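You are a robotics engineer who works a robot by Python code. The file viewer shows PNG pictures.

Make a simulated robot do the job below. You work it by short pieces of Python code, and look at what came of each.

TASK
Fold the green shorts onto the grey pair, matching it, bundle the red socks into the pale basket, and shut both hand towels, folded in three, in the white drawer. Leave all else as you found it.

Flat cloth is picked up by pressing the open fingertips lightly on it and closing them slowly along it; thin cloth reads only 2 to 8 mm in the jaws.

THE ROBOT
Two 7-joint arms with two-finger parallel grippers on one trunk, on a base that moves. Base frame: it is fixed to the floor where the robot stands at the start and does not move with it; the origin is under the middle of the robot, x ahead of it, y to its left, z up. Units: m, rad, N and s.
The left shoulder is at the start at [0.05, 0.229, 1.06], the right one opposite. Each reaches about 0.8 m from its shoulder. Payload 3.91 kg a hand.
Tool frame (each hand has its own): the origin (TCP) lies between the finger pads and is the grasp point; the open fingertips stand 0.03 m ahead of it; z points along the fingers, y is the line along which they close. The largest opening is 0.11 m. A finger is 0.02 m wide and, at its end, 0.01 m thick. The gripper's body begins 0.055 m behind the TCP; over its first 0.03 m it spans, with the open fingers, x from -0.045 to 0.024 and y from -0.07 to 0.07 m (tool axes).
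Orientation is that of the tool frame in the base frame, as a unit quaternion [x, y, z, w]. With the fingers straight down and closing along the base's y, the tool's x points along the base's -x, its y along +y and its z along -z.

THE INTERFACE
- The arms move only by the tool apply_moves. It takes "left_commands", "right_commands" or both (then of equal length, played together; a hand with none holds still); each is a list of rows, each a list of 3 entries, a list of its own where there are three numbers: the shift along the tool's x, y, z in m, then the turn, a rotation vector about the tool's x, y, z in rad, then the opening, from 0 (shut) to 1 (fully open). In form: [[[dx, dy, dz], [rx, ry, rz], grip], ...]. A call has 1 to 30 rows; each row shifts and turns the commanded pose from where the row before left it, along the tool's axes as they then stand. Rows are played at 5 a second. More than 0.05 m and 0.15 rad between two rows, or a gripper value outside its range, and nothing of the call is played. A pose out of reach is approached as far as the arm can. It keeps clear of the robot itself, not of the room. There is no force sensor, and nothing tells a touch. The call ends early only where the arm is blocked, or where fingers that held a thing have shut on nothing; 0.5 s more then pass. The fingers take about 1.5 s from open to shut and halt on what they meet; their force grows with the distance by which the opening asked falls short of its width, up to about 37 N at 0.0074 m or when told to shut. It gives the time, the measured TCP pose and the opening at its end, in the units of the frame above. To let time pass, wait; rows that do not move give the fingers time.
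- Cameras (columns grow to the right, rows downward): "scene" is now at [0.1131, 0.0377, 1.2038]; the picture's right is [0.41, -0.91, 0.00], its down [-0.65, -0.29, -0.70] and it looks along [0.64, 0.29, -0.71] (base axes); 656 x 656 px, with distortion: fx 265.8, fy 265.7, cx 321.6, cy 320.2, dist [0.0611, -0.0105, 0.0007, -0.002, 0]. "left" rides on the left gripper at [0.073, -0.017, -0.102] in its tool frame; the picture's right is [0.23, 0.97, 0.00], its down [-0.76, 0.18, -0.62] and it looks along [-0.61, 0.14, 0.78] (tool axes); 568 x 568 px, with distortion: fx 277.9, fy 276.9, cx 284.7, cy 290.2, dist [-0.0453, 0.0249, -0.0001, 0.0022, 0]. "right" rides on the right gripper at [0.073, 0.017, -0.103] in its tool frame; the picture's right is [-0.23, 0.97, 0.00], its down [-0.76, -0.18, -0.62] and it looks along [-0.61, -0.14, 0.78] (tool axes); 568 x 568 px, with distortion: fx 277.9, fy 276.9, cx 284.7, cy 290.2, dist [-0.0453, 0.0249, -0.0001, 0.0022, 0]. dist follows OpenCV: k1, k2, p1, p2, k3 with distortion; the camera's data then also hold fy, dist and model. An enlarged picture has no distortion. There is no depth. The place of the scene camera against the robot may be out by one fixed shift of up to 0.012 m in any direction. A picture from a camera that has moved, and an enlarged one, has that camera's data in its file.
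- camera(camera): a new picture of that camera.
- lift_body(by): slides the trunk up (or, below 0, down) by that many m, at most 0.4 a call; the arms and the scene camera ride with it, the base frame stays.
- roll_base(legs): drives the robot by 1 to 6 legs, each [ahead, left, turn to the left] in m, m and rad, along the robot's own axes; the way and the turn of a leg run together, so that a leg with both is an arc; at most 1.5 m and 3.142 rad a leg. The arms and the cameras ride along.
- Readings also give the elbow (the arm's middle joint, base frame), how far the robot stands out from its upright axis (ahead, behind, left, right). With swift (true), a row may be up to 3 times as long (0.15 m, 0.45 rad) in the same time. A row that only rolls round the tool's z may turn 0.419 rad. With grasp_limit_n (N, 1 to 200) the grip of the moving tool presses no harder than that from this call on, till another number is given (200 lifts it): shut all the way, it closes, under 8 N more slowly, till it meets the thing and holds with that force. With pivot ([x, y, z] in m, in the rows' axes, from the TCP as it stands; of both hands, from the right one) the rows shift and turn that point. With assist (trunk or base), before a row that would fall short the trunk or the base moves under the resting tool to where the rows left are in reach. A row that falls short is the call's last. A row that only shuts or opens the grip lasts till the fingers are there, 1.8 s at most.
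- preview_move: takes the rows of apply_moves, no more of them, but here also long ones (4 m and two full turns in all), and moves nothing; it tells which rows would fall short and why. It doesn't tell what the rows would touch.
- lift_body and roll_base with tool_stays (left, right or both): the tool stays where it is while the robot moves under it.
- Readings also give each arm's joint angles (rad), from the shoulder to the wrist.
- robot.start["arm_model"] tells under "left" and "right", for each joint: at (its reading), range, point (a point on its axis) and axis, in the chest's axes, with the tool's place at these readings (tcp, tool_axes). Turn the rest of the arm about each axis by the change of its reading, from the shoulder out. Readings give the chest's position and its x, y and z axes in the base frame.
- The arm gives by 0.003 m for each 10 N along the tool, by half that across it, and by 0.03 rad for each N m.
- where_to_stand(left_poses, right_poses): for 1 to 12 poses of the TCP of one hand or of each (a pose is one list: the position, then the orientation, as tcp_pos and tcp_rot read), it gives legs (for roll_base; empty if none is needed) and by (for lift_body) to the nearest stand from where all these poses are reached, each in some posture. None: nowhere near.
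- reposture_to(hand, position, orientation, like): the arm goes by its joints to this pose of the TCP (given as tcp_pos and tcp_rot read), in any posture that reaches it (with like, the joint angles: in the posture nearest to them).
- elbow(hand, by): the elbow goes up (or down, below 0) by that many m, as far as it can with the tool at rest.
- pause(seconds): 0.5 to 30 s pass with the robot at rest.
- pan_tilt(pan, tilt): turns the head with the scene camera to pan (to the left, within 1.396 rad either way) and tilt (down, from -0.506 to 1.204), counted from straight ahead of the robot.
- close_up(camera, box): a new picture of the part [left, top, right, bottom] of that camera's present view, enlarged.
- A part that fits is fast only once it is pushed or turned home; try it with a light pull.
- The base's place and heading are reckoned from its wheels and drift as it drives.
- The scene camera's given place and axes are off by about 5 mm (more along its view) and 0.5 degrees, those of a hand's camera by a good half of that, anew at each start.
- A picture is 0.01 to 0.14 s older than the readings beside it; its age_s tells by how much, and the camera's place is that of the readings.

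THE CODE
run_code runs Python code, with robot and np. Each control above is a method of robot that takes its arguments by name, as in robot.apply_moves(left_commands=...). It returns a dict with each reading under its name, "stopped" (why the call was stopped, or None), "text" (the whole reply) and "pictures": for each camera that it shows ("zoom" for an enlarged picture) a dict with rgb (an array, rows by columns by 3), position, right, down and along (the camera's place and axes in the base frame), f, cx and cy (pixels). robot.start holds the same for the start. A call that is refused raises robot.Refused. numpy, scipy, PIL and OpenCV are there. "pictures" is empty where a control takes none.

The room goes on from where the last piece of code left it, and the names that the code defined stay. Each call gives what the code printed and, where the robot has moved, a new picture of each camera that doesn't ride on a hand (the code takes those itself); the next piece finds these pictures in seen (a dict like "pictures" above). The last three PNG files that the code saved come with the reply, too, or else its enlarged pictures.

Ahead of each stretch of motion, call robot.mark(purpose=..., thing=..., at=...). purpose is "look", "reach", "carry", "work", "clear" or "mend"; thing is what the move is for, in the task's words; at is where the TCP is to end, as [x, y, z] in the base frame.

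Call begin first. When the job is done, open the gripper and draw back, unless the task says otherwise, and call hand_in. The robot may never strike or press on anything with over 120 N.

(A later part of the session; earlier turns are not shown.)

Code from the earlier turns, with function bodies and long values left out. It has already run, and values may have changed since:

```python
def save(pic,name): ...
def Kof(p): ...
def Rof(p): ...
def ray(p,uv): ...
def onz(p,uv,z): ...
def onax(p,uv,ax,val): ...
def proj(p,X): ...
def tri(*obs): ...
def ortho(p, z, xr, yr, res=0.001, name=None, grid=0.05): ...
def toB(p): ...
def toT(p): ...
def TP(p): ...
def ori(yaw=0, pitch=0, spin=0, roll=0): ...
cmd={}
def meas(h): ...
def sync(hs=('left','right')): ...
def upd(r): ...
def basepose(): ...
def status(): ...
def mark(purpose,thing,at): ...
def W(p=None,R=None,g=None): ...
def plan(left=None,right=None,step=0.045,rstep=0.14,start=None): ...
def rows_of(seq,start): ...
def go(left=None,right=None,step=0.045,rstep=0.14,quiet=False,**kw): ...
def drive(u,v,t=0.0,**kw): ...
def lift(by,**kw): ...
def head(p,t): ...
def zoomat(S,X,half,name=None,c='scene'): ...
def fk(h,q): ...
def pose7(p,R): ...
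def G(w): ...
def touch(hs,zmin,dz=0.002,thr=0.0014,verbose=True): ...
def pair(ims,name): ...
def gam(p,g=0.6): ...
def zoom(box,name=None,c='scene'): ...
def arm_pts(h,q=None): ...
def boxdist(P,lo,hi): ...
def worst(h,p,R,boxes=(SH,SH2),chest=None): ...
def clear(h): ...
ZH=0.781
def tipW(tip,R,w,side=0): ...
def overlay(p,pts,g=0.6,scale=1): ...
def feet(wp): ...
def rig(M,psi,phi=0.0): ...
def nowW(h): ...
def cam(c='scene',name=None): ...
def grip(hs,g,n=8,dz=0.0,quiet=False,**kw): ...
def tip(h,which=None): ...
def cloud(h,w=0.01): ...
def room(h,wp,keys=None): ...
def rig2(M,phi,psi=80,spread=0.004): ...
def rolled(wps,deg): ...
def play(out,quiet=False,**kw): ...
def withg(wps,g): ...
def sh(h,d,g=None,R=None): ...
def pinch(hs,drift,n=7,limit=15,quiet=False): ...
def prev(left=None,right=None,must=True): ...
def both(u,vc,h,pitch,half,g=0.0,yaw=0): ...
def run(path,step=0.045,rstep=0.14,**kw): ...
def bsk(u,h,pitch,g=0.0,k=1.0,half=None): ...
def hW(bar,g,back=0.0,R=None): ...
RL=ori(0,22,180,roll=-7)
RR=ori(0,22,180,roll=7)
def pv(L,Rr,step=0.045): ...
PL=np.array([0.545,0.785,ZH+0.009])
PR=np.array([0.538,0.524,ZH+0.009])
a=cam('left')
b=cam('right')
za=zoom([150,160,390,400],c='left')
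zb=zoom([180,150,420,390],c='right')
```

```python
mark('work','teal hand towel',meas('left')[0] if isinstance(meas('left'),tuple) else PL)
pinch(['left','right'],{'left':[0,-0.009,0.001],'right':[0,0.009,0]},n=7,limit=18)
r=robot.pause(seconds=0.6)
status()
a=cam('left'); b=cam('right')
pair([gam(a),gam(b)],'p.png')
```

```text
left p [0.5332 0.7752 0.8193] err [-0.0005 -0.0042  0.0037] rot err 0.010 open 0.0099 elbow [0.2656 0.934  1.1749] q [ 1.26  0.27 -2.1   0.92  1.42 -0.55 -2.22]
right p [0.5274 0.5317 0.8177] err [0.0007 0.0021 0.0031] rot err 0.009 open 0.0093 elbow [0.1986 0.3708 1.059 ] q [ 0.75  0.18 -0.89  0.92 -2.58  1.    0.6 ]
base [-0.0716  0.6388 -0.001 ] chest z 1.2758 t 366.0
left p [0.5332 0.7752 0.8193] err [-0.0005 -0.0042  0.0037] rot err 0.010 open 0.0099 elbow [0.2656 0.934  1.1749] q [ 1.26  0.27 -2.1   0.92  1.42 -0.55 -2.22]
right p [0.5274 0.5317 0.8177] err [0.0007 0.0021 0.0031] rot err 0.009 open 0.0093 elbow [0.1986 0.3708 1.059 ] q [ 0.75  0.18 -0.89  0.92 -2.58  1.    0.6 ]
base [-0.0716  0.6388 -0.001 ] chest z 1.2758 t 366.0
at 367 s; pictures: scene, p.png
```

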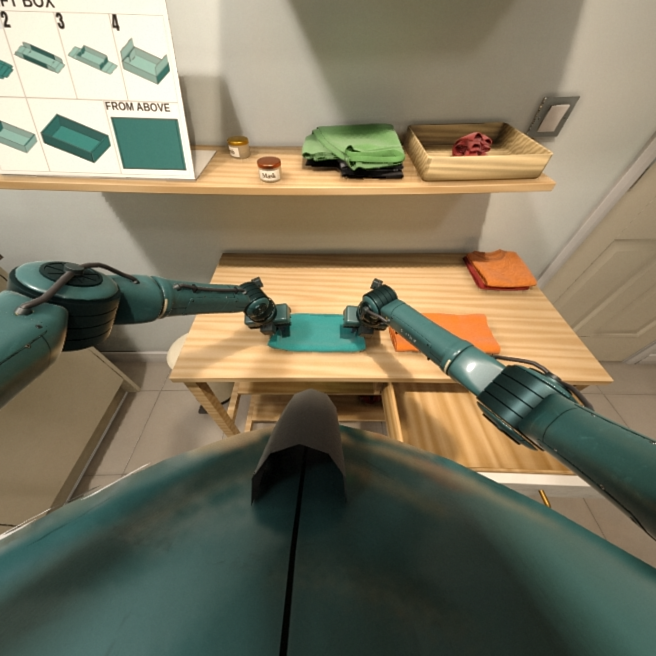

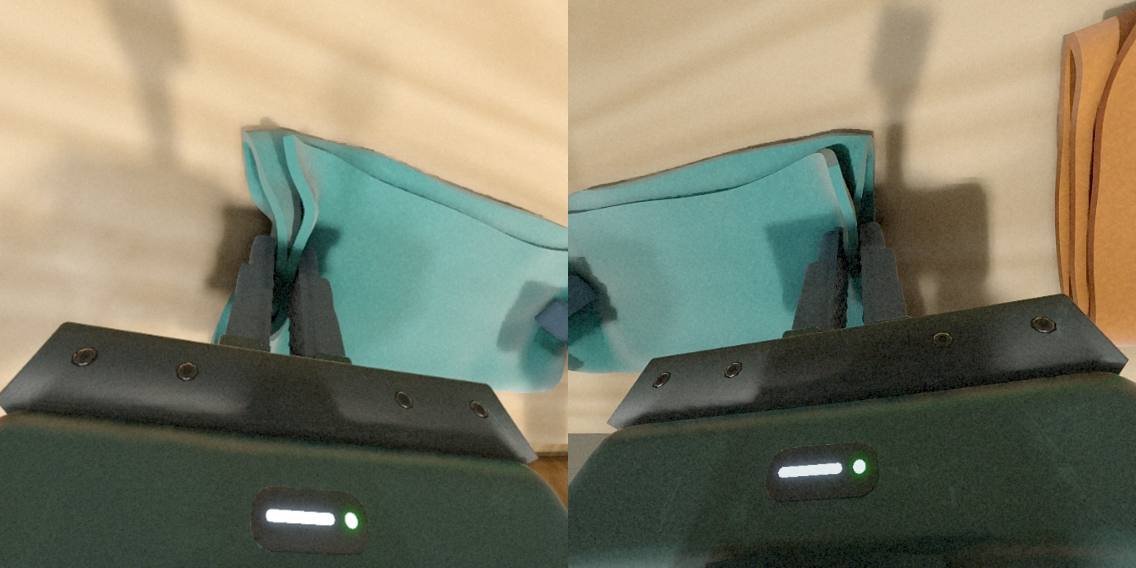

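```python
print(cmd.keys() if isinstance(cmd,dict) else cmd)
print(cmd['left'])
print(W(np.array([0,0,0]),RL,0.0))
print(tipW(PL,RL,0.0))
rr=robot.camera(camera='scene'); print(rr['text'][:1800])
for pitch in (5,12,20):
  for du in (0.36,0.385,0.41):
    L=tipW(np.array([-0.072+du,0.639-0.02+0.118,0.655]),ori(0,pitch,180,roll=-7),0.0)
    R_=tipW(np.array([-0.072+du,0.639-0.02-0.118,0.655]),ori(0,pitch,180,roll=7),0.0)
    print(pitch,du,worst('left',L['p'] if isinstance(L,dict) else L[0],ori(0,pitch,180,roll=-7)))
```

```text
dict_keys(['left', 'right'])
(array([0.5338, 0.7794, 0.8156]), Rotation.from_matrix(array([[ 0.9272,  0.    ,  0.3746],
                            [ 0.0457, -0.9925, -0.113 ],
                            [ 0.3718,  0.1219, -0.9203]])), 0.0)
(array([0., 0., 0.]), Rotation.from_matrix(array([[ 0.9272,  0.    ,  0.3746],
                            [ 0.0457, -0.9925, -0.113 ],
                            [ 0.3718,  0.1219, -0.9203]])), 0.0)
(array([0.5338, 0.7884, 0.8176]), Rotation.from_matrix(array([[ 0.9272,  0.    ,  0.3746],
                            [ 0.0457, -0.9925, -0.113 ],
                            [ 0.3718,  0.1219, -0.9203]])), 0.0)
taken
5 0.36 (np.float64(0.508), [0.365, 0.468])
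5 0.385 (np.float64(0.522), [0.357, 0.468])
5 0.41 (np.float64(0.538), [0.347, 0.471])
12 0.36 (np.float64(0.496), [0.373, 0.473])
12 0.385 (np.float64(0.51), [0.367, 0.471])
12 0.41 (np.float64(0.525), [0.359, 0.472])
20 0.36 (np.float64(0.489), [0.381, 0.486])
20 0.385 (np.float64(0.501), [0.377, 0.482])
20 0.41 (np.float64(0.515), [0.371, 0.48])
at 367 s; pictures: none, as the robot has not moved
```

```python
def packW(u,vc,z,pitch=15,half=0.1185,roll=7,g=0.0,duL=0.0035):
    L=tipW(np.array([u+duL,vc+half,z]),ori(0,pitch,180,roll=-roll),g)
    R_=tipW(np.array([u-duL,vc-half,z]),ori(0,pitch,180,roll=roll),g)
    return L,R_
print(tip('left'),tip('right'))
vc=0.654
path=[packW(0.5415,vc,0.83,22,half=0.120),packW(0.50,vc,0.88,20,half=0.120),packW(0.315,vc,0.87,15,half=0.120)]
print(pv([p[0] for p in path],[p[1] for p in path]))
path2=path+[packW(0.315,vc,0.655,15,half=0.120)]
print(pv([p[0] for p in path2],[p[1] for p in path2]))
```

```text
[0.5445 0.7715 0.7918] [0.5388 0.5353 0.7902]
('every row is in reach', 8)
('every row is in reach', 13)
at 367 s; pictures: scene
```

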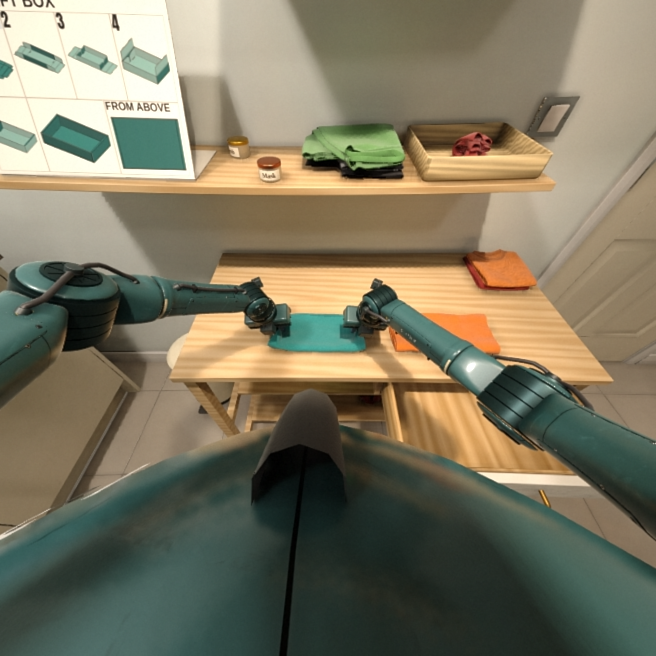

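```python
mark('carry','teal hand towel',[0.297,0.22,0.685])
run([packW(0.5415,vc,0.825,22,half=0.120),packW(0.515,vc,0.87,20,half=0.120)],step=0.03)
status()
a=cam('left'); b=cam('right')
pair([gam(a),gam(b)],'p.png')
S=cam('scene'); z=zoom([230,250,410,400],'z.png')
```

```text
left p [0.5077 0.7753 0.8969] err [-0.0006 -0.0021 -0.0011] rot err 0.008 open 0.0087 elbow [0.2681 0.978  1.2411] q [ 1.48  0.42 -2.13  1.3   1.36 -0.68 -2.04]
right p [0.5004 0.5329 0.8954] err [-0.0008  0.0024 -0.0026] rot err 0.007 open 0.0078 elbow [0.1936 0.3319 1.0641] q [ 0.75  0.3  -0.87  1.3  -2.54  1.3   0.71]
base [-0.0715  0.6388 -0.001 ] chest z 1.2758 t 367.9
left p [0.5077 0.7753 0.8969] err [-0.0006 -0.0021 -0.0011] rot err 0.008 open 0.0087 elbow [0.2681 0.978  1.2411] q [ 1.48  0.42 -2.13  1.3   1.36 -0.68 -2.04]
right p [0.5004 0.5329 0.8954] err [-0.0008  0.0024 -0.0026] rot err 0.007 open 0.0078 elbow [0.1936 0.3319 1.0641] q [ 0.75  0.3  -0.87  1.3  -2.54  1.3   0.71]
base [-0.0715  0.6388 -0.001 ] chest z 1.2758 t 367.9
at 368 s; pictures: scene, p.png, z.png
```

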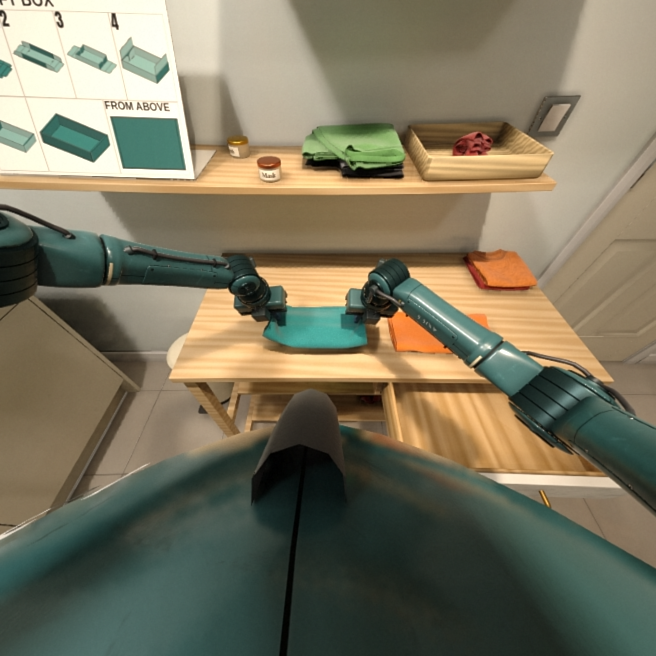

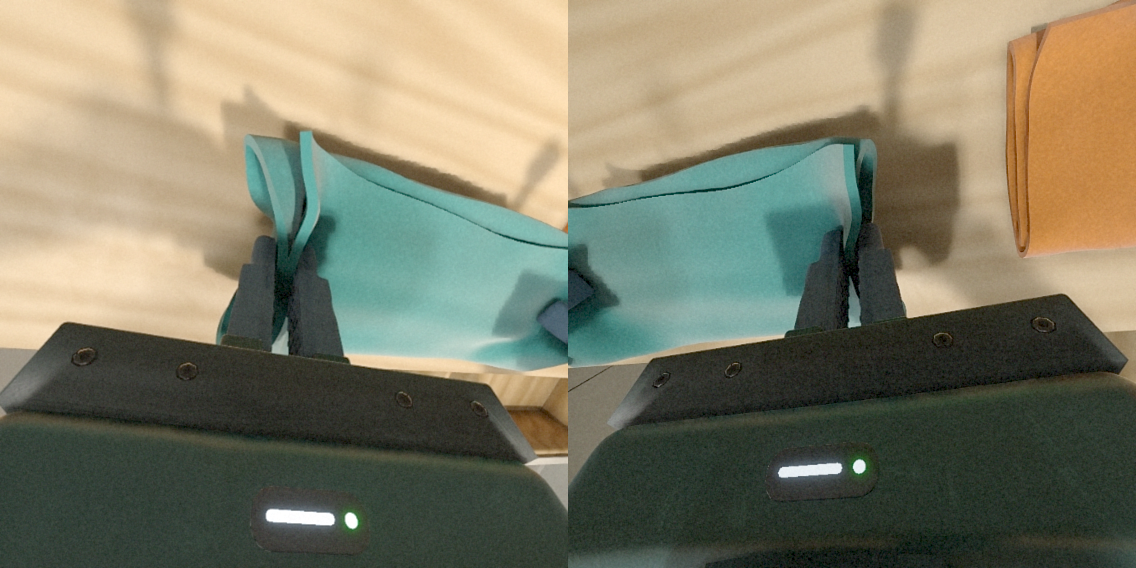

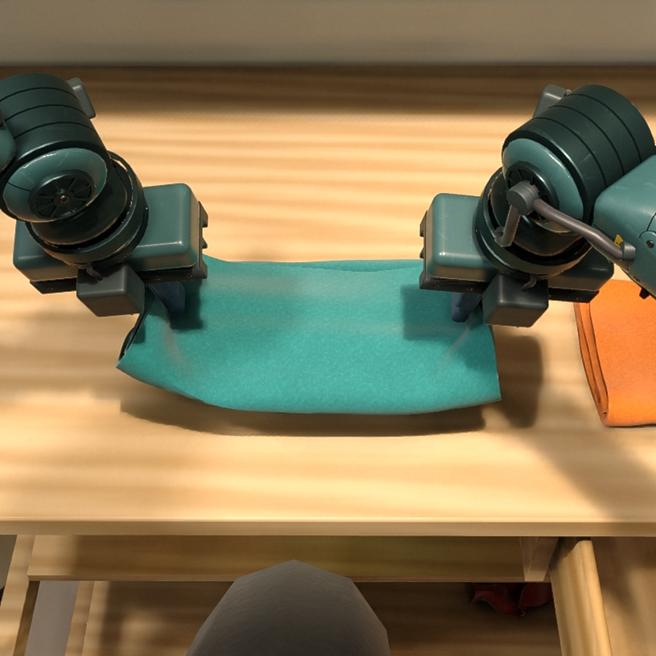

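```python
run([packW(0.42,vc-0.01,0.875,17,half=0.120),packW(0.33,vc-0.03,0.87,15,half=0.120)],step=0.035)
drive(-0.09,0.25)
status()
print(tip('left'),tip('right'))
a=cam('left'); b=cam('right')
pair([gam(a),gam(b)],'p.png')
```

```text
left p [0.3245 0.745  0.8978] err [-0.0012 -0.0026 -0.001 ] rot err 0.008 open 0.0090 elbow [0.2502 1.0177 1.2472] q [ 1.51  0.56 -2.2   1.98  0.89 -0.89 -1.39]
right p [0.318  0.5036 0.8972] err [-0.0007  0.0031 -0.0016] rot err 0.009 open 0.0078 elbow [0.0891 0.2419 1.0381] q [ 0.38  0.62 -0.86  2.03 -2.58  1.5   0.97]
base [-0.0716  0.6388 -0.001 ] chest z 1.2755 t 369.7
left p [0.3062 0.3499 0.8976] err [0. 0. 0.] rot err 0.000 open 0.0090 elbow [0.2343 0.6226 1.2471] q [ 1.51  0.56 -2.2   1.98  0.89 -0.89 -1.39]
right p [0.2974 0.1081 0.8973] err [0. 0. 0.] rot err 0.000 open 0.0078 elbow [ 0.0664 -0.1513  1.0381] q [ 0.38  0.62 -0.86  2.03 -2.58  1.5   0.97]
base [-0.0884  0.248  -0.009 ] chest z 1.2755 t 373.9
[0.3138 0.3461 0.8688] [0.3052 0.1118 0.8686]
at 374 s; pictures: scene, p.png
```

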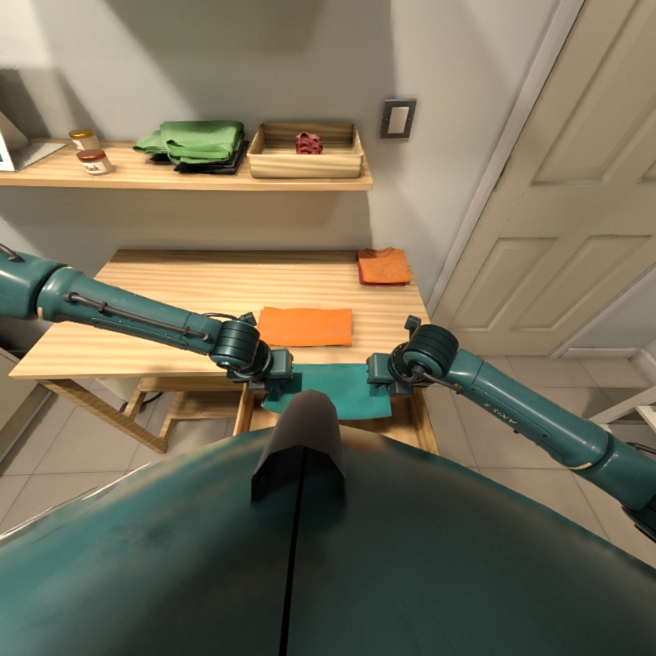

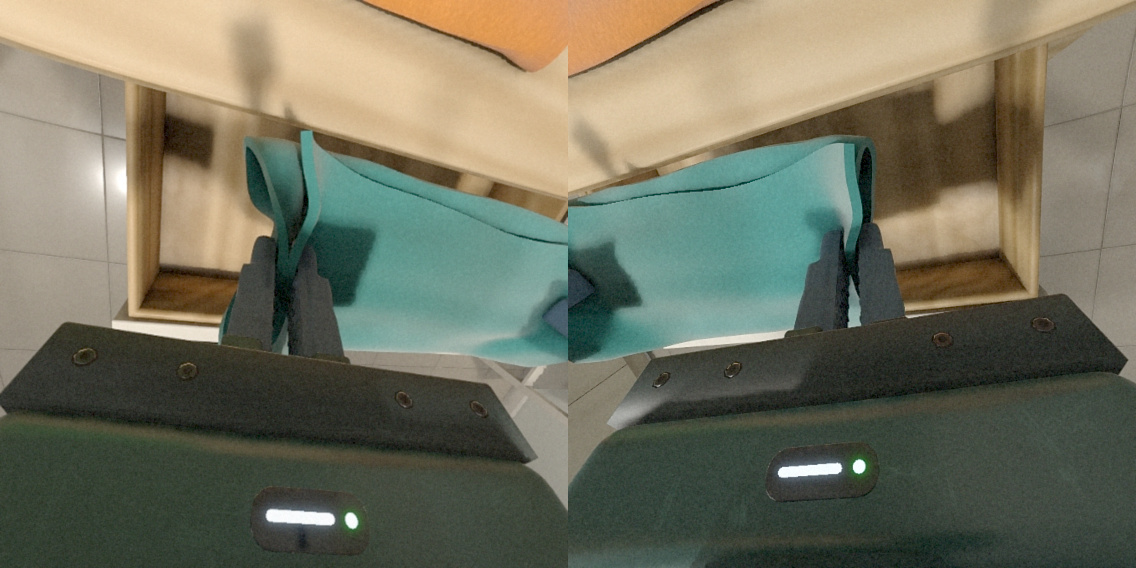

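```python
for nm,p,uv,z in [('tabL1',a,(10,42),0.781),('tabL2',a,(130,79),0.781),('tabL3',a,(400,155),0.781),('tabR1',b,(20,187),0.781),('tabR2',b,(307,83),0.781),('tabR3',b,(477,31),0.781),
  ('inL top',a,(139,311),0.74),('inL floor',a,(159,270),0.64),('inR top',b,(462,289),0.74),('inR floor',b,(435,254),0.64),('panelL',a,(112,320),0.75)]:
    print(nm,np.round(onz(p,uv,z),4))
# pack outline
for nm,p,uv in [('farL',a,(247,137)),('farL2',a,(305,131)),('farmid',a,(500,200)),('nearmid',a,(480,352))]:
    print(nm,[np.round(onz(p,uv,z),3) for z in (0.84,0.86,0.88)])
za=zoom([60,30,330,340],'za.png',c='left'); zb=zoom([260,20,540,320],'zb.png',c='right')
```

```text
tabL1 [0.3886 0.5075 0.781 ]
tabL2 [0.3892 0.4471 0.781 ]
tabL3 [0.3891 0.2466 0.781 ]
tabR1 [0.3884 0.3861 0.781 ]
tabR2 [0.394  0.0936 0.781 ]
tabR3 [ 0.3915 -0.0092  0.781 ]
inL top [0.199  0.4511 0.74  ]
inL floor [0.2084 0.4521 0.64  ]
inR top [ 0.1978 -0.018   0.74  ]
inR floor [ 0.2002 -0.0198  0.64  ]
panelL [0.1915 0.4736 0.75  ]
farL [array([0.368, 0.372, 0.84 ]), array([0.366, 0.373, 0.86 ]), array([0.364, 0.374, 0.88 ])]
farL2 [array([0.378, 0.342, 0.84 ]), array([0.375, 0.346, 0.86 ]), array([0.372, 0.351, 0.88 ])]
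farmid [array([0.37 , 0.195, 0.84 ]), array([0.368, 0.216, 0.86 ]), array([0.366, 0.238, 0.88 ])]
nearmid [array([0.245, 0.135, 0.84 ]), array([0.257, 0.163, 0.86 ]), array([0.269, 0.192, 0.88 ])]
at 374 s; pictures: za.png, zb.png
```

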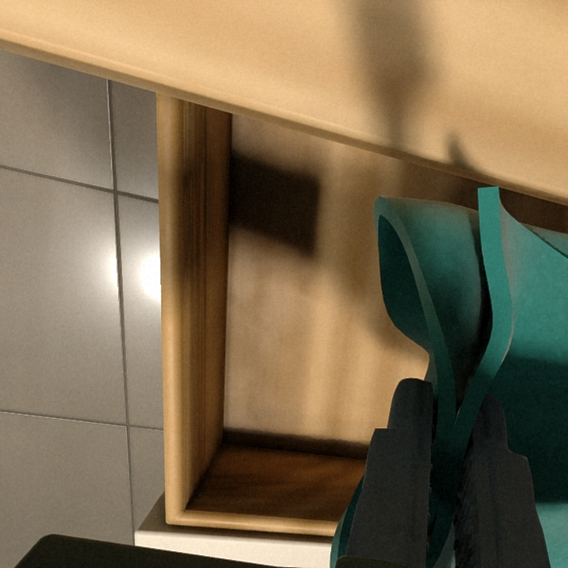

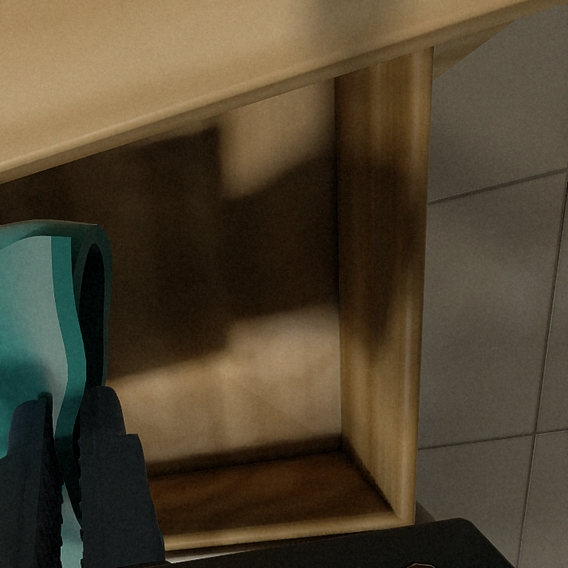

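```python
for nm,p,top,fl in [('L',za,(187,510),(222,445)),('R',zb,(397,512),(343,448))]:
    for zt in (0.735,0.745):
        T=onz(p,top,zt); 
        best=min(((np.linalg.norm(onz(p,fl,z)[:2]-T[:2]),z) for z in np.arange(0.58,0.68,0.001)))
        print(nm,zt,np.round(T,4),best,np.round(onz(p,fl,best[1]),4))
vc=0.222
path=[packW(0.299,vc,0.82,15,half=0.120),packW(0.299,vc,0.70,15,half=0.120),packW(0.299,vc,0.655,15,half=0.120)]
print(pv([p[0] for p in path],[p[1] for p in path]))
```

```text
L 0.735 [0.1881 0.453  0.735 ] (np.float64(0.0017983726253466426), np.float64(0.635)) [0.1888 0.4547 0.635 ]
L 0.745 [0.1939 0.4504 0.745 ] (np.float64(0.0017395087523474969), np.float64(0.649)) [0.1948 0.4519 0.649 ]
R 0.735 [ 0.198  -0.0208  0.735 ] (np.float64(0.0016160788308877858), np.float64(0.63)) [ 0.199 -0.022  0.63 ]
R 0.745 [ 0.2032 -0.0173  0.745 ] (np.float64(0.0015518842087142836), np.float64(0.643)) [ 0.2039 -0.0187  0.643 ]
('every row is in reach', 6)
at 374 s; pictures: scene
```

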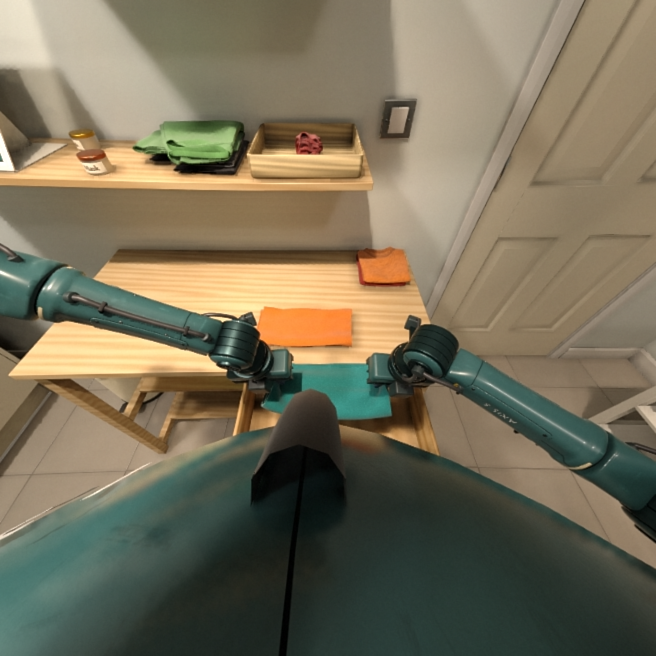

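```python
vc=0.217
run([packW(0.299,vc,0.82,15,half=0.120,duL=0.003),packW(0.299,vc,0.69,15,half=0.120,duL=0.003)],step=0.035)
status()
print(tip('left'),tip('right'))
a=cam('left'); b=cam('right')
pair([gam(a),gam(b)],'p.png')
```

```text
left p [0.2936 0.3377 0.719 ] err [-0.0006 -0.0028  0.0002] rot err 0.010 open 0.0087 elbow [0.212  0.5681 1.1169] q [ 1.04  0.37 -2.18  1.45  0.61 -0.7  -1.36]
right p [0.2876 0.0954 0.7179] err [-0.0006  0.0019 -0.0009] rot err 0.008 open 0.0078 elbow [ 0.0337 -0.121   1.008 ] q [ 0.24  0.51 -0.96  1.51 -2.74  0.99  0.86]
base [-0.0885  0.2478 -0.009 ] chest z 1.2758 t 375.6
left p [0.2936 0.3377 0.719 ] err [-0.0006 -0.0028  0.0002] rot err 0.010 open 0.0087 elbow [0.212  0.5681 1.1169] q [ 1.04  0.37 -2.18  1.45  0.61 -0.7  -1.36]
right p [0.2876 0.0954 0.7179] err [-0.0006  0.0019 -0.0009] rot err 0.008 open 0.0078 elbow [ 0.0337 -0.121   1.008 ] q [ 0.24  0.51 -0.96  1.51 -2.74  0.99  0.86]
base [-0.0885  0.2478 -0.009 ] chest z 1.2758 t 375.6
[0.3012 0.334  0.6902] [0.2953 0.0991 0.6892]
at 376 s; pictures: scene, p.png
```

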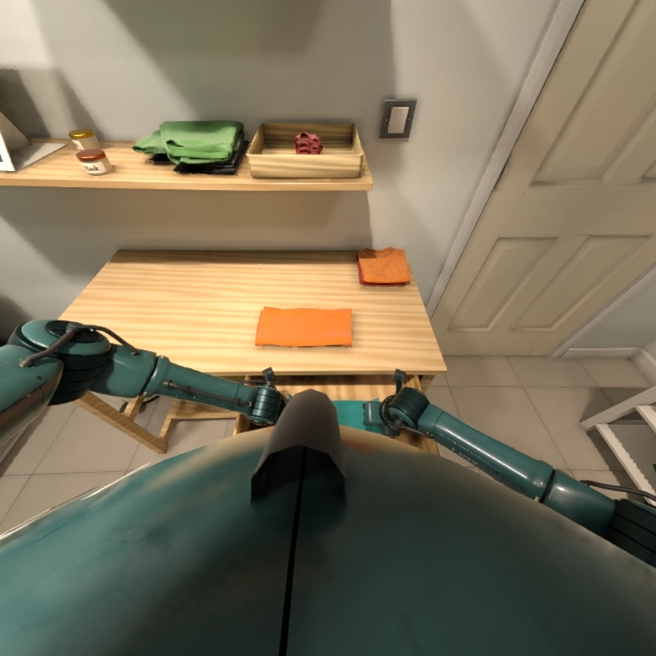

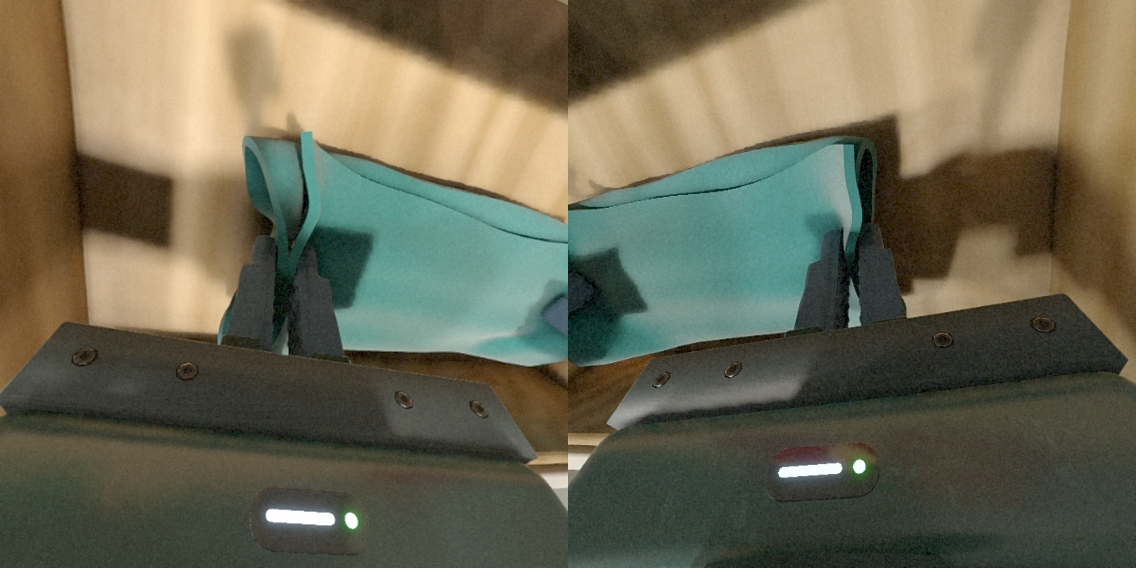

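```python
X=tri((zb,(343,448)),(b,(482,256)))
print(X)
for z in (0.63,0.64,0.65):
    print(z,np.round(onz(a,(71,100),z),4),np.round(onz(a,(86,300),z),4),np.round(onz(b,(496,100),z),4),np.round(onz(b,(482,256),z),4))
```

```text
(array([ 0.2003, -0.0409,  0.5719]), [0.0225, 0.0225])
0.63 [0.3534 0.458  0.63  ] [0.2283 0.4579 0.63  ] [ 0.3414 -0.0229  0.63  ] [ 0.2481 -0.0202  0.63  ]
0.64 [0.3526 0.4536 0.64  ] [0.2337 0.4536 0.64  ] [ 0.3409 -0.0187  0.64  ] [ 0.2523 -0.0161  0.64  ]
0.65 [0.3519 0.4492 0.65  ] [0.2391 0.4492 0.65  ] [ 0.3405 -0.0144  0.65  ] [ 0.2565 -0.012   0.65  ]
at 376 s; pictures: none, as the robot has not moved
```

```python
run([packW(0.299,vc,0.660,15,half=0.121,duL=0.003)],step=0.02)
print(tip('left'),tip('right'))
mark('clear','teal hand towel',[0.29,0.217,0.75])
pth=[packW(0.299,vc,0.660,15,half=0.121+d,duL=0.003,g=w) for d,w in [(0.002,0.014),(0.006,0.022),(0.010,0.030),(0.014,0.038),(0.016,0.042)]]
run(pth,step=0.02,grasp_limit_n=200)
status()
a=cam('left'); b=cam('right')
pair([gam(a),gam(b)],'p.png')
S=cam('scene'); z=zoom([235,280,375,375],'z.png')
```

```text
left p [0.2931 0.3385 0.6888] err [-0.0012 -0.003   0.    ] rot err 0.011 open 0.0087 elbow [0.2037 0.5548 1.098 ] q [ 0.97  0.32 -2.18  1.32  0.6  -0.63 -1.37]
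right p [0.2872 0.095  0.6887] err [-0.0011  0.0025 -0.0001] rot err 0.008 open 0.0078 elbow [ 0.0358 -0.1082  1.0019] q [ 0.24  0.46 -0.97  1.38 -2.75  0.9   0.83]
base [-0.0885  0.2478 -0.009 ] chest z 1.2757 t 376.8
[0.3006 0.3347 0.66  ] [0.2949 0.0987 0.6599]
left p [0.2939 0.3573 0.689 ] err [-0.0003 -0.0002  0.0002] rot err 0.003 open 0.0417 elbow [0.2008 0.5682 1.1011] q [ 0.98  0.37 -2.18  1.34  0.57 -0.62 -1.36]
right p [0.2877 0.0759 0.6899] err [-0.0005 -0.0006  0.0011] rot err 0.001 open 0.0423 elbow [ 0.0327 -0.1201  1.007 ] q [ 0.24  0.5  -0.96  1.4  -2.73  0.89  0.81]
base [-0.0885  0.2478 -0.009 ] chest z 1.2757 t 378.7
left p [0.2939 0.3573 0.689 ] err [-0.0003 -0.0002  0.0002] rot err 0.003 open 0.0417 elbow [0.2008 0.5682 1.1011] q [ 0.98  0.37 -2.18  1.34  0.57 -0.62 -1.36]
right p [0.2877 0.0759 0.6899] err [-0.0005 -0.0006  0.0011] rot err 0.001 open 0.0423 elbow [ 0.0327 -0.1201  1.007 ] q [ 0.24  0.5  -0.96  1.4  -2.73  0.89  0.81]
base [-0.0885  0.2478 -0.009 ] chest z 1.2757 t 378.7
at 379 s; pictures: scene, p.png, z.png
```

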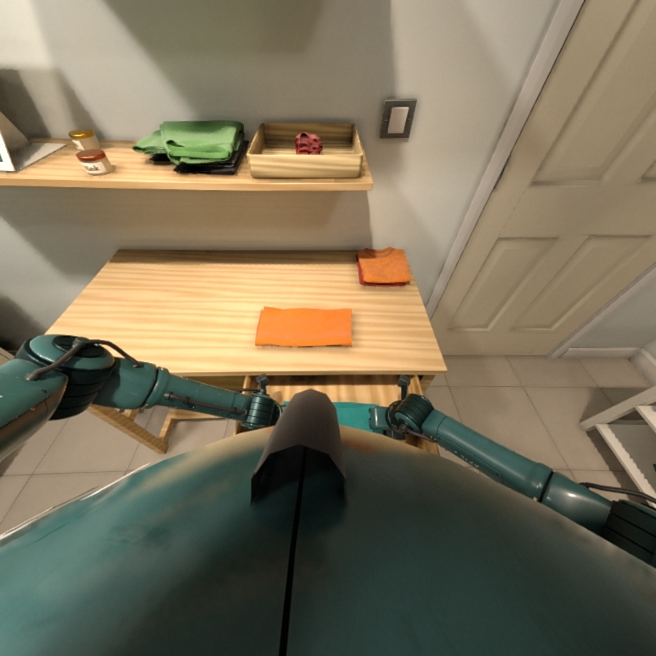

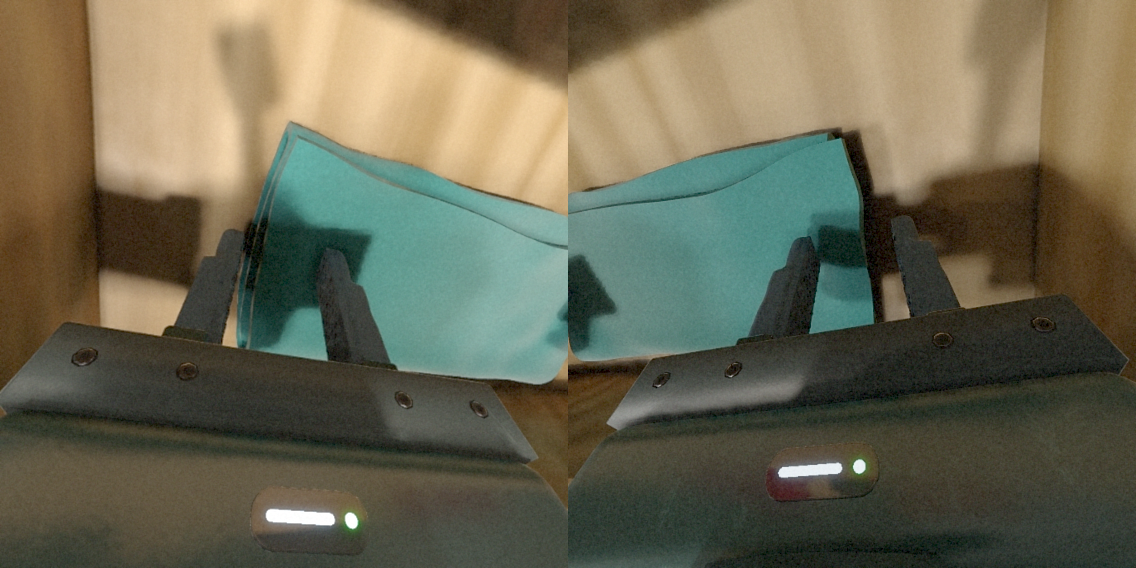

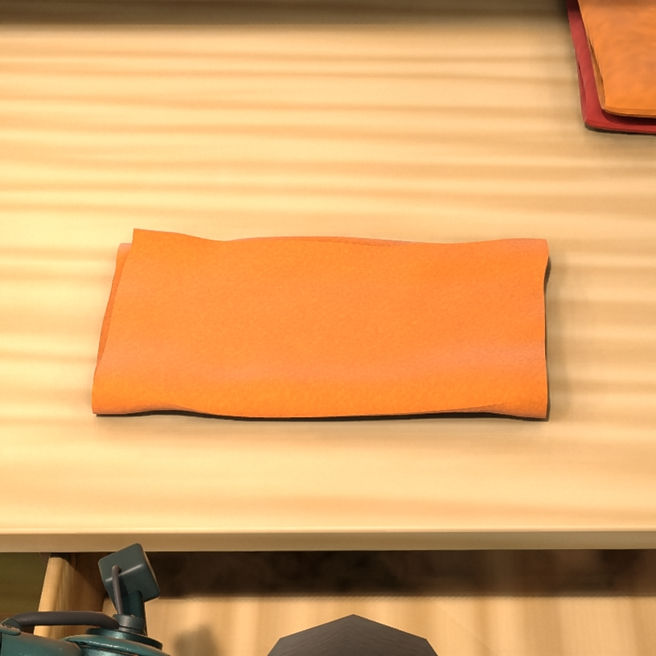

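```python
for nm,uv,zz in [('farL',(120,244),0.789),('midL',(103,325),0.786),('nearL',(93,414),0.787),('farR',(548,240),0.793),('midR',(546,325),0.79),('nearR',(548,417),0.787),('edgeL',(10,532),0.783),('edgeR',(640,530),0.783)]:
    print(nm,np.round(onz(z,uv,zz),4))
print('teal', np.round(onz(a,(290,122),0.65),3),np.round(onz(a,(238,340),0.647),3),np.round(onz(b,(272,138),0.655),3),np.round(onz(b,(305,320),0.65),3),np.round(onz(a,(450,377),0.65),3))
```

```text
farL [0.6111 0.4345 0.789 ]
midL [0.5423 0.4363 0.786 ]
nearL [0.4715 0.4316 0.787 ]
farR [0.6082 0.1456 0.793 ]
midR [0.5362 0.1528 0.79  ]
nearR [0.4666 0.1572 0.787 ]
edgeL [0.3931 0.467  0.783 ]
edgeR [0.3908 0.1113 0.783 ]
teal [0.365 0.363 0.65 ] [0.237 0.368 0.647] [0.349 0.076 0.655] [0.241 0.082 0.65 ] [0.221 0.187 0.65 ]
at 379 s; pictures: none, as the robot has not moved
```

```python
RL=ori(0,24,180,roll=-7); RR=ori(0,24,180,roll=7)
PL=np.array([0.541,0.428,ZH+0.009]); PR=np.array([0.537,0.166,ZH+0.009])
up=np.array([0,0,0.04])
p1=packW(0.299,vc,0.70,15,half=0.139,duL=0.003,g=0.044)
p2=packW(0.305,vc,0.80,15,half=0.137,duL=0.003,g=0.050)
p3=packW(0.37,vc+0.025,0.85,18,half=0.135,duL=0.003,g=0.058)
p4=(tipW(PL+up+[-0.05,-0.01,0.015],RL,0.058),tipW(PR+up+[-0.05,-0.01,0.015],RR,0.058))
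p5=(tipW(PL+up,RL,0.058),tipW(PR+up,RR,0.058))
pth=[p1,p2,p3,p4,p5]
print(pv([p[0] for p in pth]+[tipW(PL,RL,0.058)],[p[1] for p in pth]+[tipW(PR,RR,0.058)]))
mark('reach','orange hand towel',tipW(PL,RL,0.058)[0])
run(pth,step=0.04)
a=cam('left'); b=cam('right')
pair([overlay(a,feet(tipW(PL,RL,0.058)),0.7),overlay(b,feet(tipW(PR,RR,0.058)),0.7)],'p.png')
```

```text
('every row is in reach', 12)
left p [0.5286 0.4307 0.8576] err [-0.0002 -0.0006  0.0004] rot err 0.006 open 0.0579 elbow [0.245  0.5815 1.2051] q [ 1.36  0.42 -2.11  1.04  1.43 -0.55 -2.26]
right p [0.5243 0.1627 0.8585] err [-0.0005  0.0001  0.0013] rot err 0.001 open 0.0582 elbow [ 0.1953 -0.0153  1.078 ] q [ 0.84  0.15 -0.96  0.95 -2.57  1.05  0.68]
base [-0.0885  0.2478 -0.009 ] chest z 1.276 t 382.0
at 382 s; pictures: scene, p.png
```

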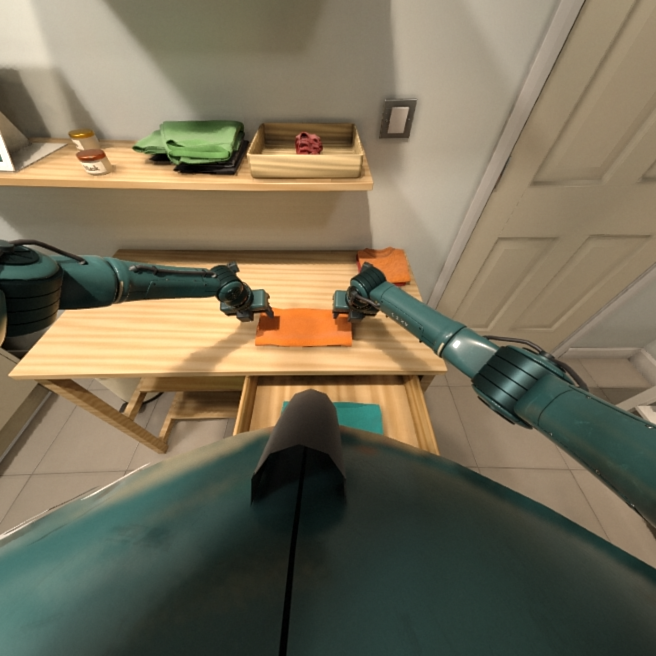

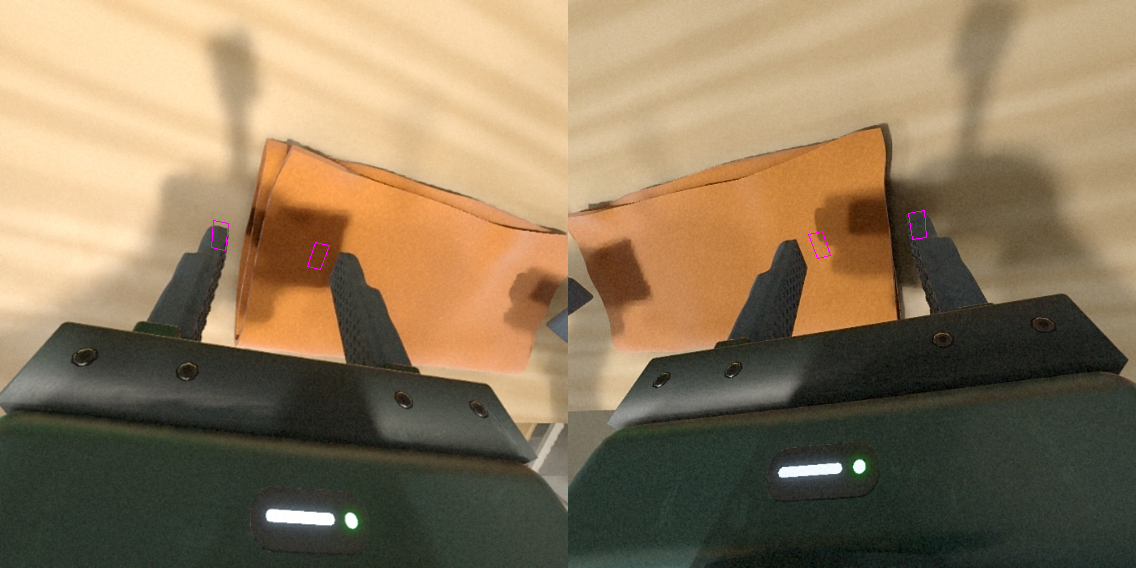

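```python
print(onz(a,(246,240),0.785),onz(b,(322,230),0.792))
PL=np.array([0.541,0.425,ZH+0.010]); PR=np.array([0.536,0.167,ZH+0.009])
go([tipW(PL,RL,0.058)],[tipW(PR,RR,0.058)])
touch(['left','right'],0.80,dz=0.003,thr=0.0006)
print(tip('left'),tip('right'))
za=zoom([150,160,390,400],c='left'); zb=zoom([180,150,420,390],c='right')
pair([gam(za,0.6),gam(zb,0.6)],'p.png')
```

```text
[0.5418 0.4442 0.785 ] [0.538  0.1503 0.792 ]
left p [0.5288 0.4279 0.8199] err [-0.     -0.0004  0.0017] rot err 0.004 open 0.0579 elbow [0.2416 0.5629 1.1741] q [ 1.25  0.35 -2.08  0.9   1.45 -0.51 -2.33]
right p [0.5239 0.1637 0.8194] err [0.0001 0.     0.0022] rot err 0.004 open 0.0582 elbow [0.1936 0.003  1.0742] q [ 0.83  0.09 -0.98  0.78 -2.57  0.92  0.64]
base [-0.0885  0.2478 -0.009 ] chest z 1.2761 t 382.7
left 0.8152 0.0030 | right 0.8142 0.0026 | 
[0.5414 0.4248 0.791 ] [0.5361 0.1668 0.7897]
at 383 s; pictures: scene, p.png
```

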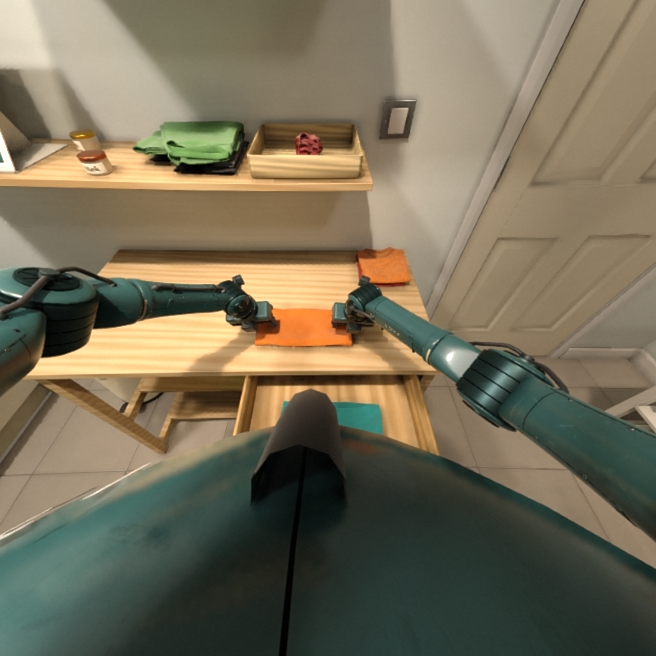

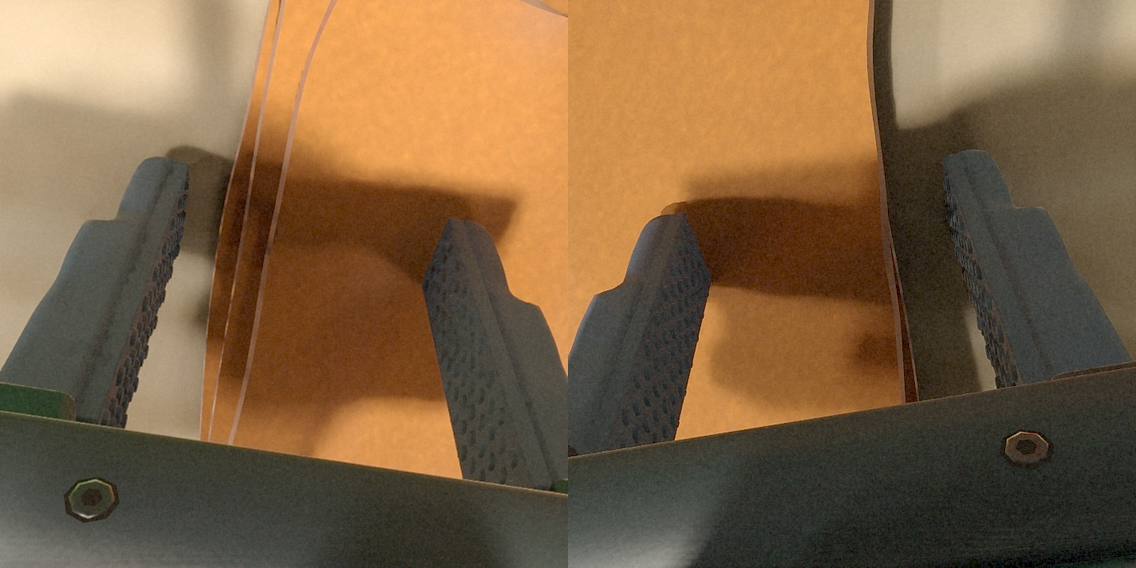

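```python
mark('work','orange hand towel',cmd['left'][0]+[0,-0.009,0])
pinch(['left','right'],{'left':[0,-0.009,0.001],'right':[0,0.009,0.0005]},n=7,limit=18)
r=robot.pause(seconds=0.5)
status()
print(tip('left'),tip('right'))
a=cam('left'); b=cam('right')
pair([gam(a),gam(b)],'p.png')
```

```text
left p [0.5293 0.4153 0.8194] err [ 0.0005 -0.004   0.0032] rot err 0.015 open 0.0159 elbow [0.243  0.5568 1.1722] q [ 1.25  0.34 -2.07  0.89  1.44 -0.5  -2.31]
right p [0.523  0.1738 0.8182] err [-0.0008  0.0011  0.0035] rot err 0.009 open 0.0156 elbow [0.1944 0.0109 1.0748] q [ 0.83  0.06 -0.98  0.75 -2.58  0.91  0.65]
base [-0.0885  0.2478 -0.009 ] chest z 1.2761 t 385.6
left p [0.5293 0.4153 0.8194] err [ 0.0005 -0.004   0.0032] rot err 0.015 open 0.0159 elbow [0.243  0.5568 1.1722] q [ 1.25  0.34 -2.07  0.89  1.44 -0.5  -2.31]
right p [0.523  0.1738 0.8182] err [-0.0008  0.0011  0.0035] rot err 0.009 open 0.0156 elbow [0.1944 0.0109 1.0748] q [ 0.83  0.06 -0.98  0.75 -2.58  0.91  0.65]
base [-0.0885  0.2478 -0.009 ] chest z 1.2761 t 385.6
[0.5416 0.4116 0.7923] [0.5354 0.1773 0.7911]
at 386 s; pictures: scene, p.png
```

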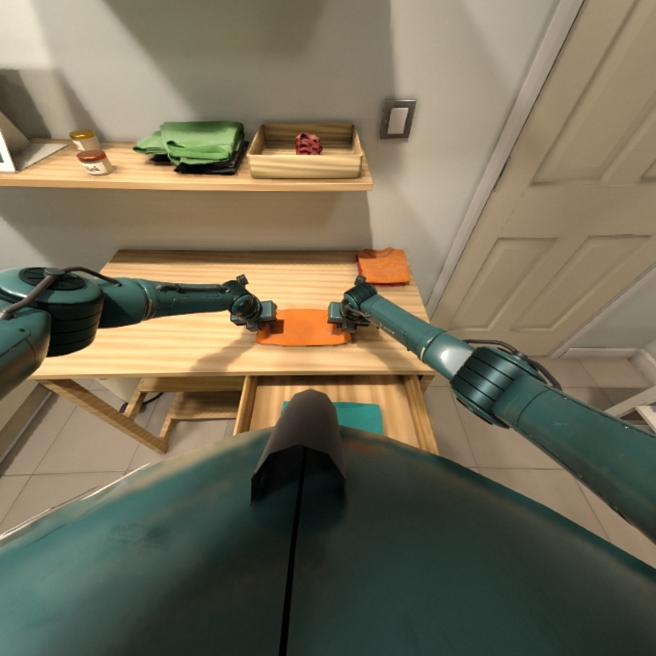

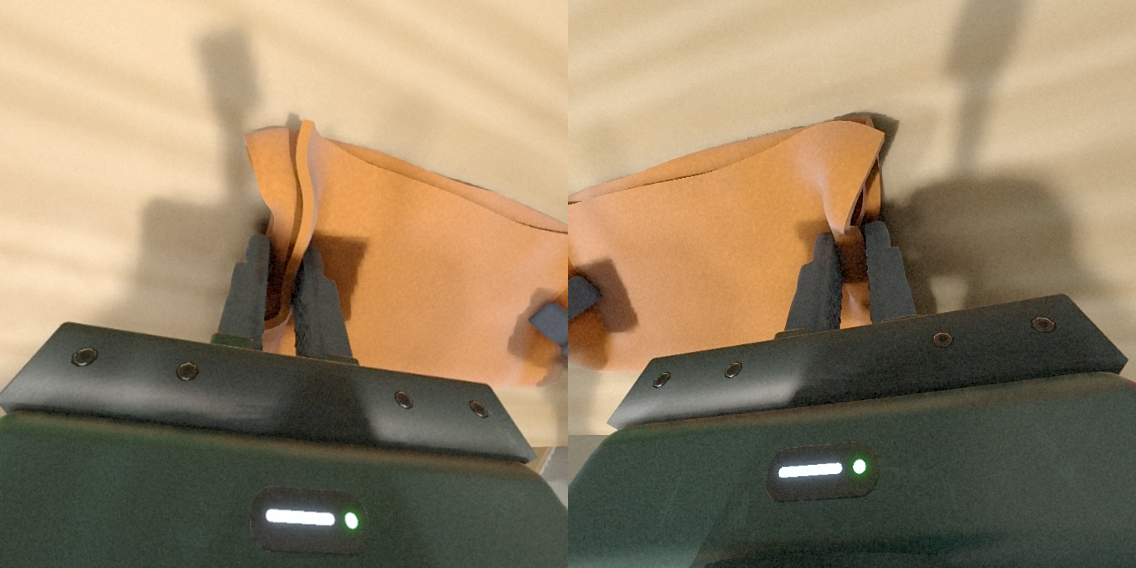

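```python
za=zoom([170,100,410,360],c='left'); zb=zoom([170,90,410,350],c='right')
pair([gam(za,0.6),gam(zb,0.6)],'p0.png')
mark('carry','orange hand towel',[0.292,0.219,0.70])
vo=0.2955
run([packW(0.5385,vo,0.825,24,half=0.1185,duL=0.0025),packW(0.515,vo-0.008,0.87,21,half=0.1185,duL=0.0025)],step=0.03)
a=cam('left'); b=cam('right')
pair([gam(a),gam(b)],'p.png')
S=cam('scene'); z=zoom([215,250,395,400],'z.png')
```

```text
left p [0.5066 0.4088 0.8979] err [-0.0002 -0.0006  0.0001] rot err 0.006 open 0.0129 elbow [0.2462 0.5946 1.238 ] q [ 1.47  0.46 -2.12  1.24  1.4  -0.66 -2.14]
right p [0.5016 0.1657 0.8985] err [-0.0001  0.0001  0.0007] rot err 0.005 open 0.0144 elbow [ 0.1954 -0.0402  1.0839] q [ 0.86  0.23 -0.99  1.16 -2.5   1.23  0.76]
base [-0.0885  0.2478 -0.009 ] chest z 1.2757 t 387.5
at 388 s; pictures: scene, p0.png, p.png, z.png
```

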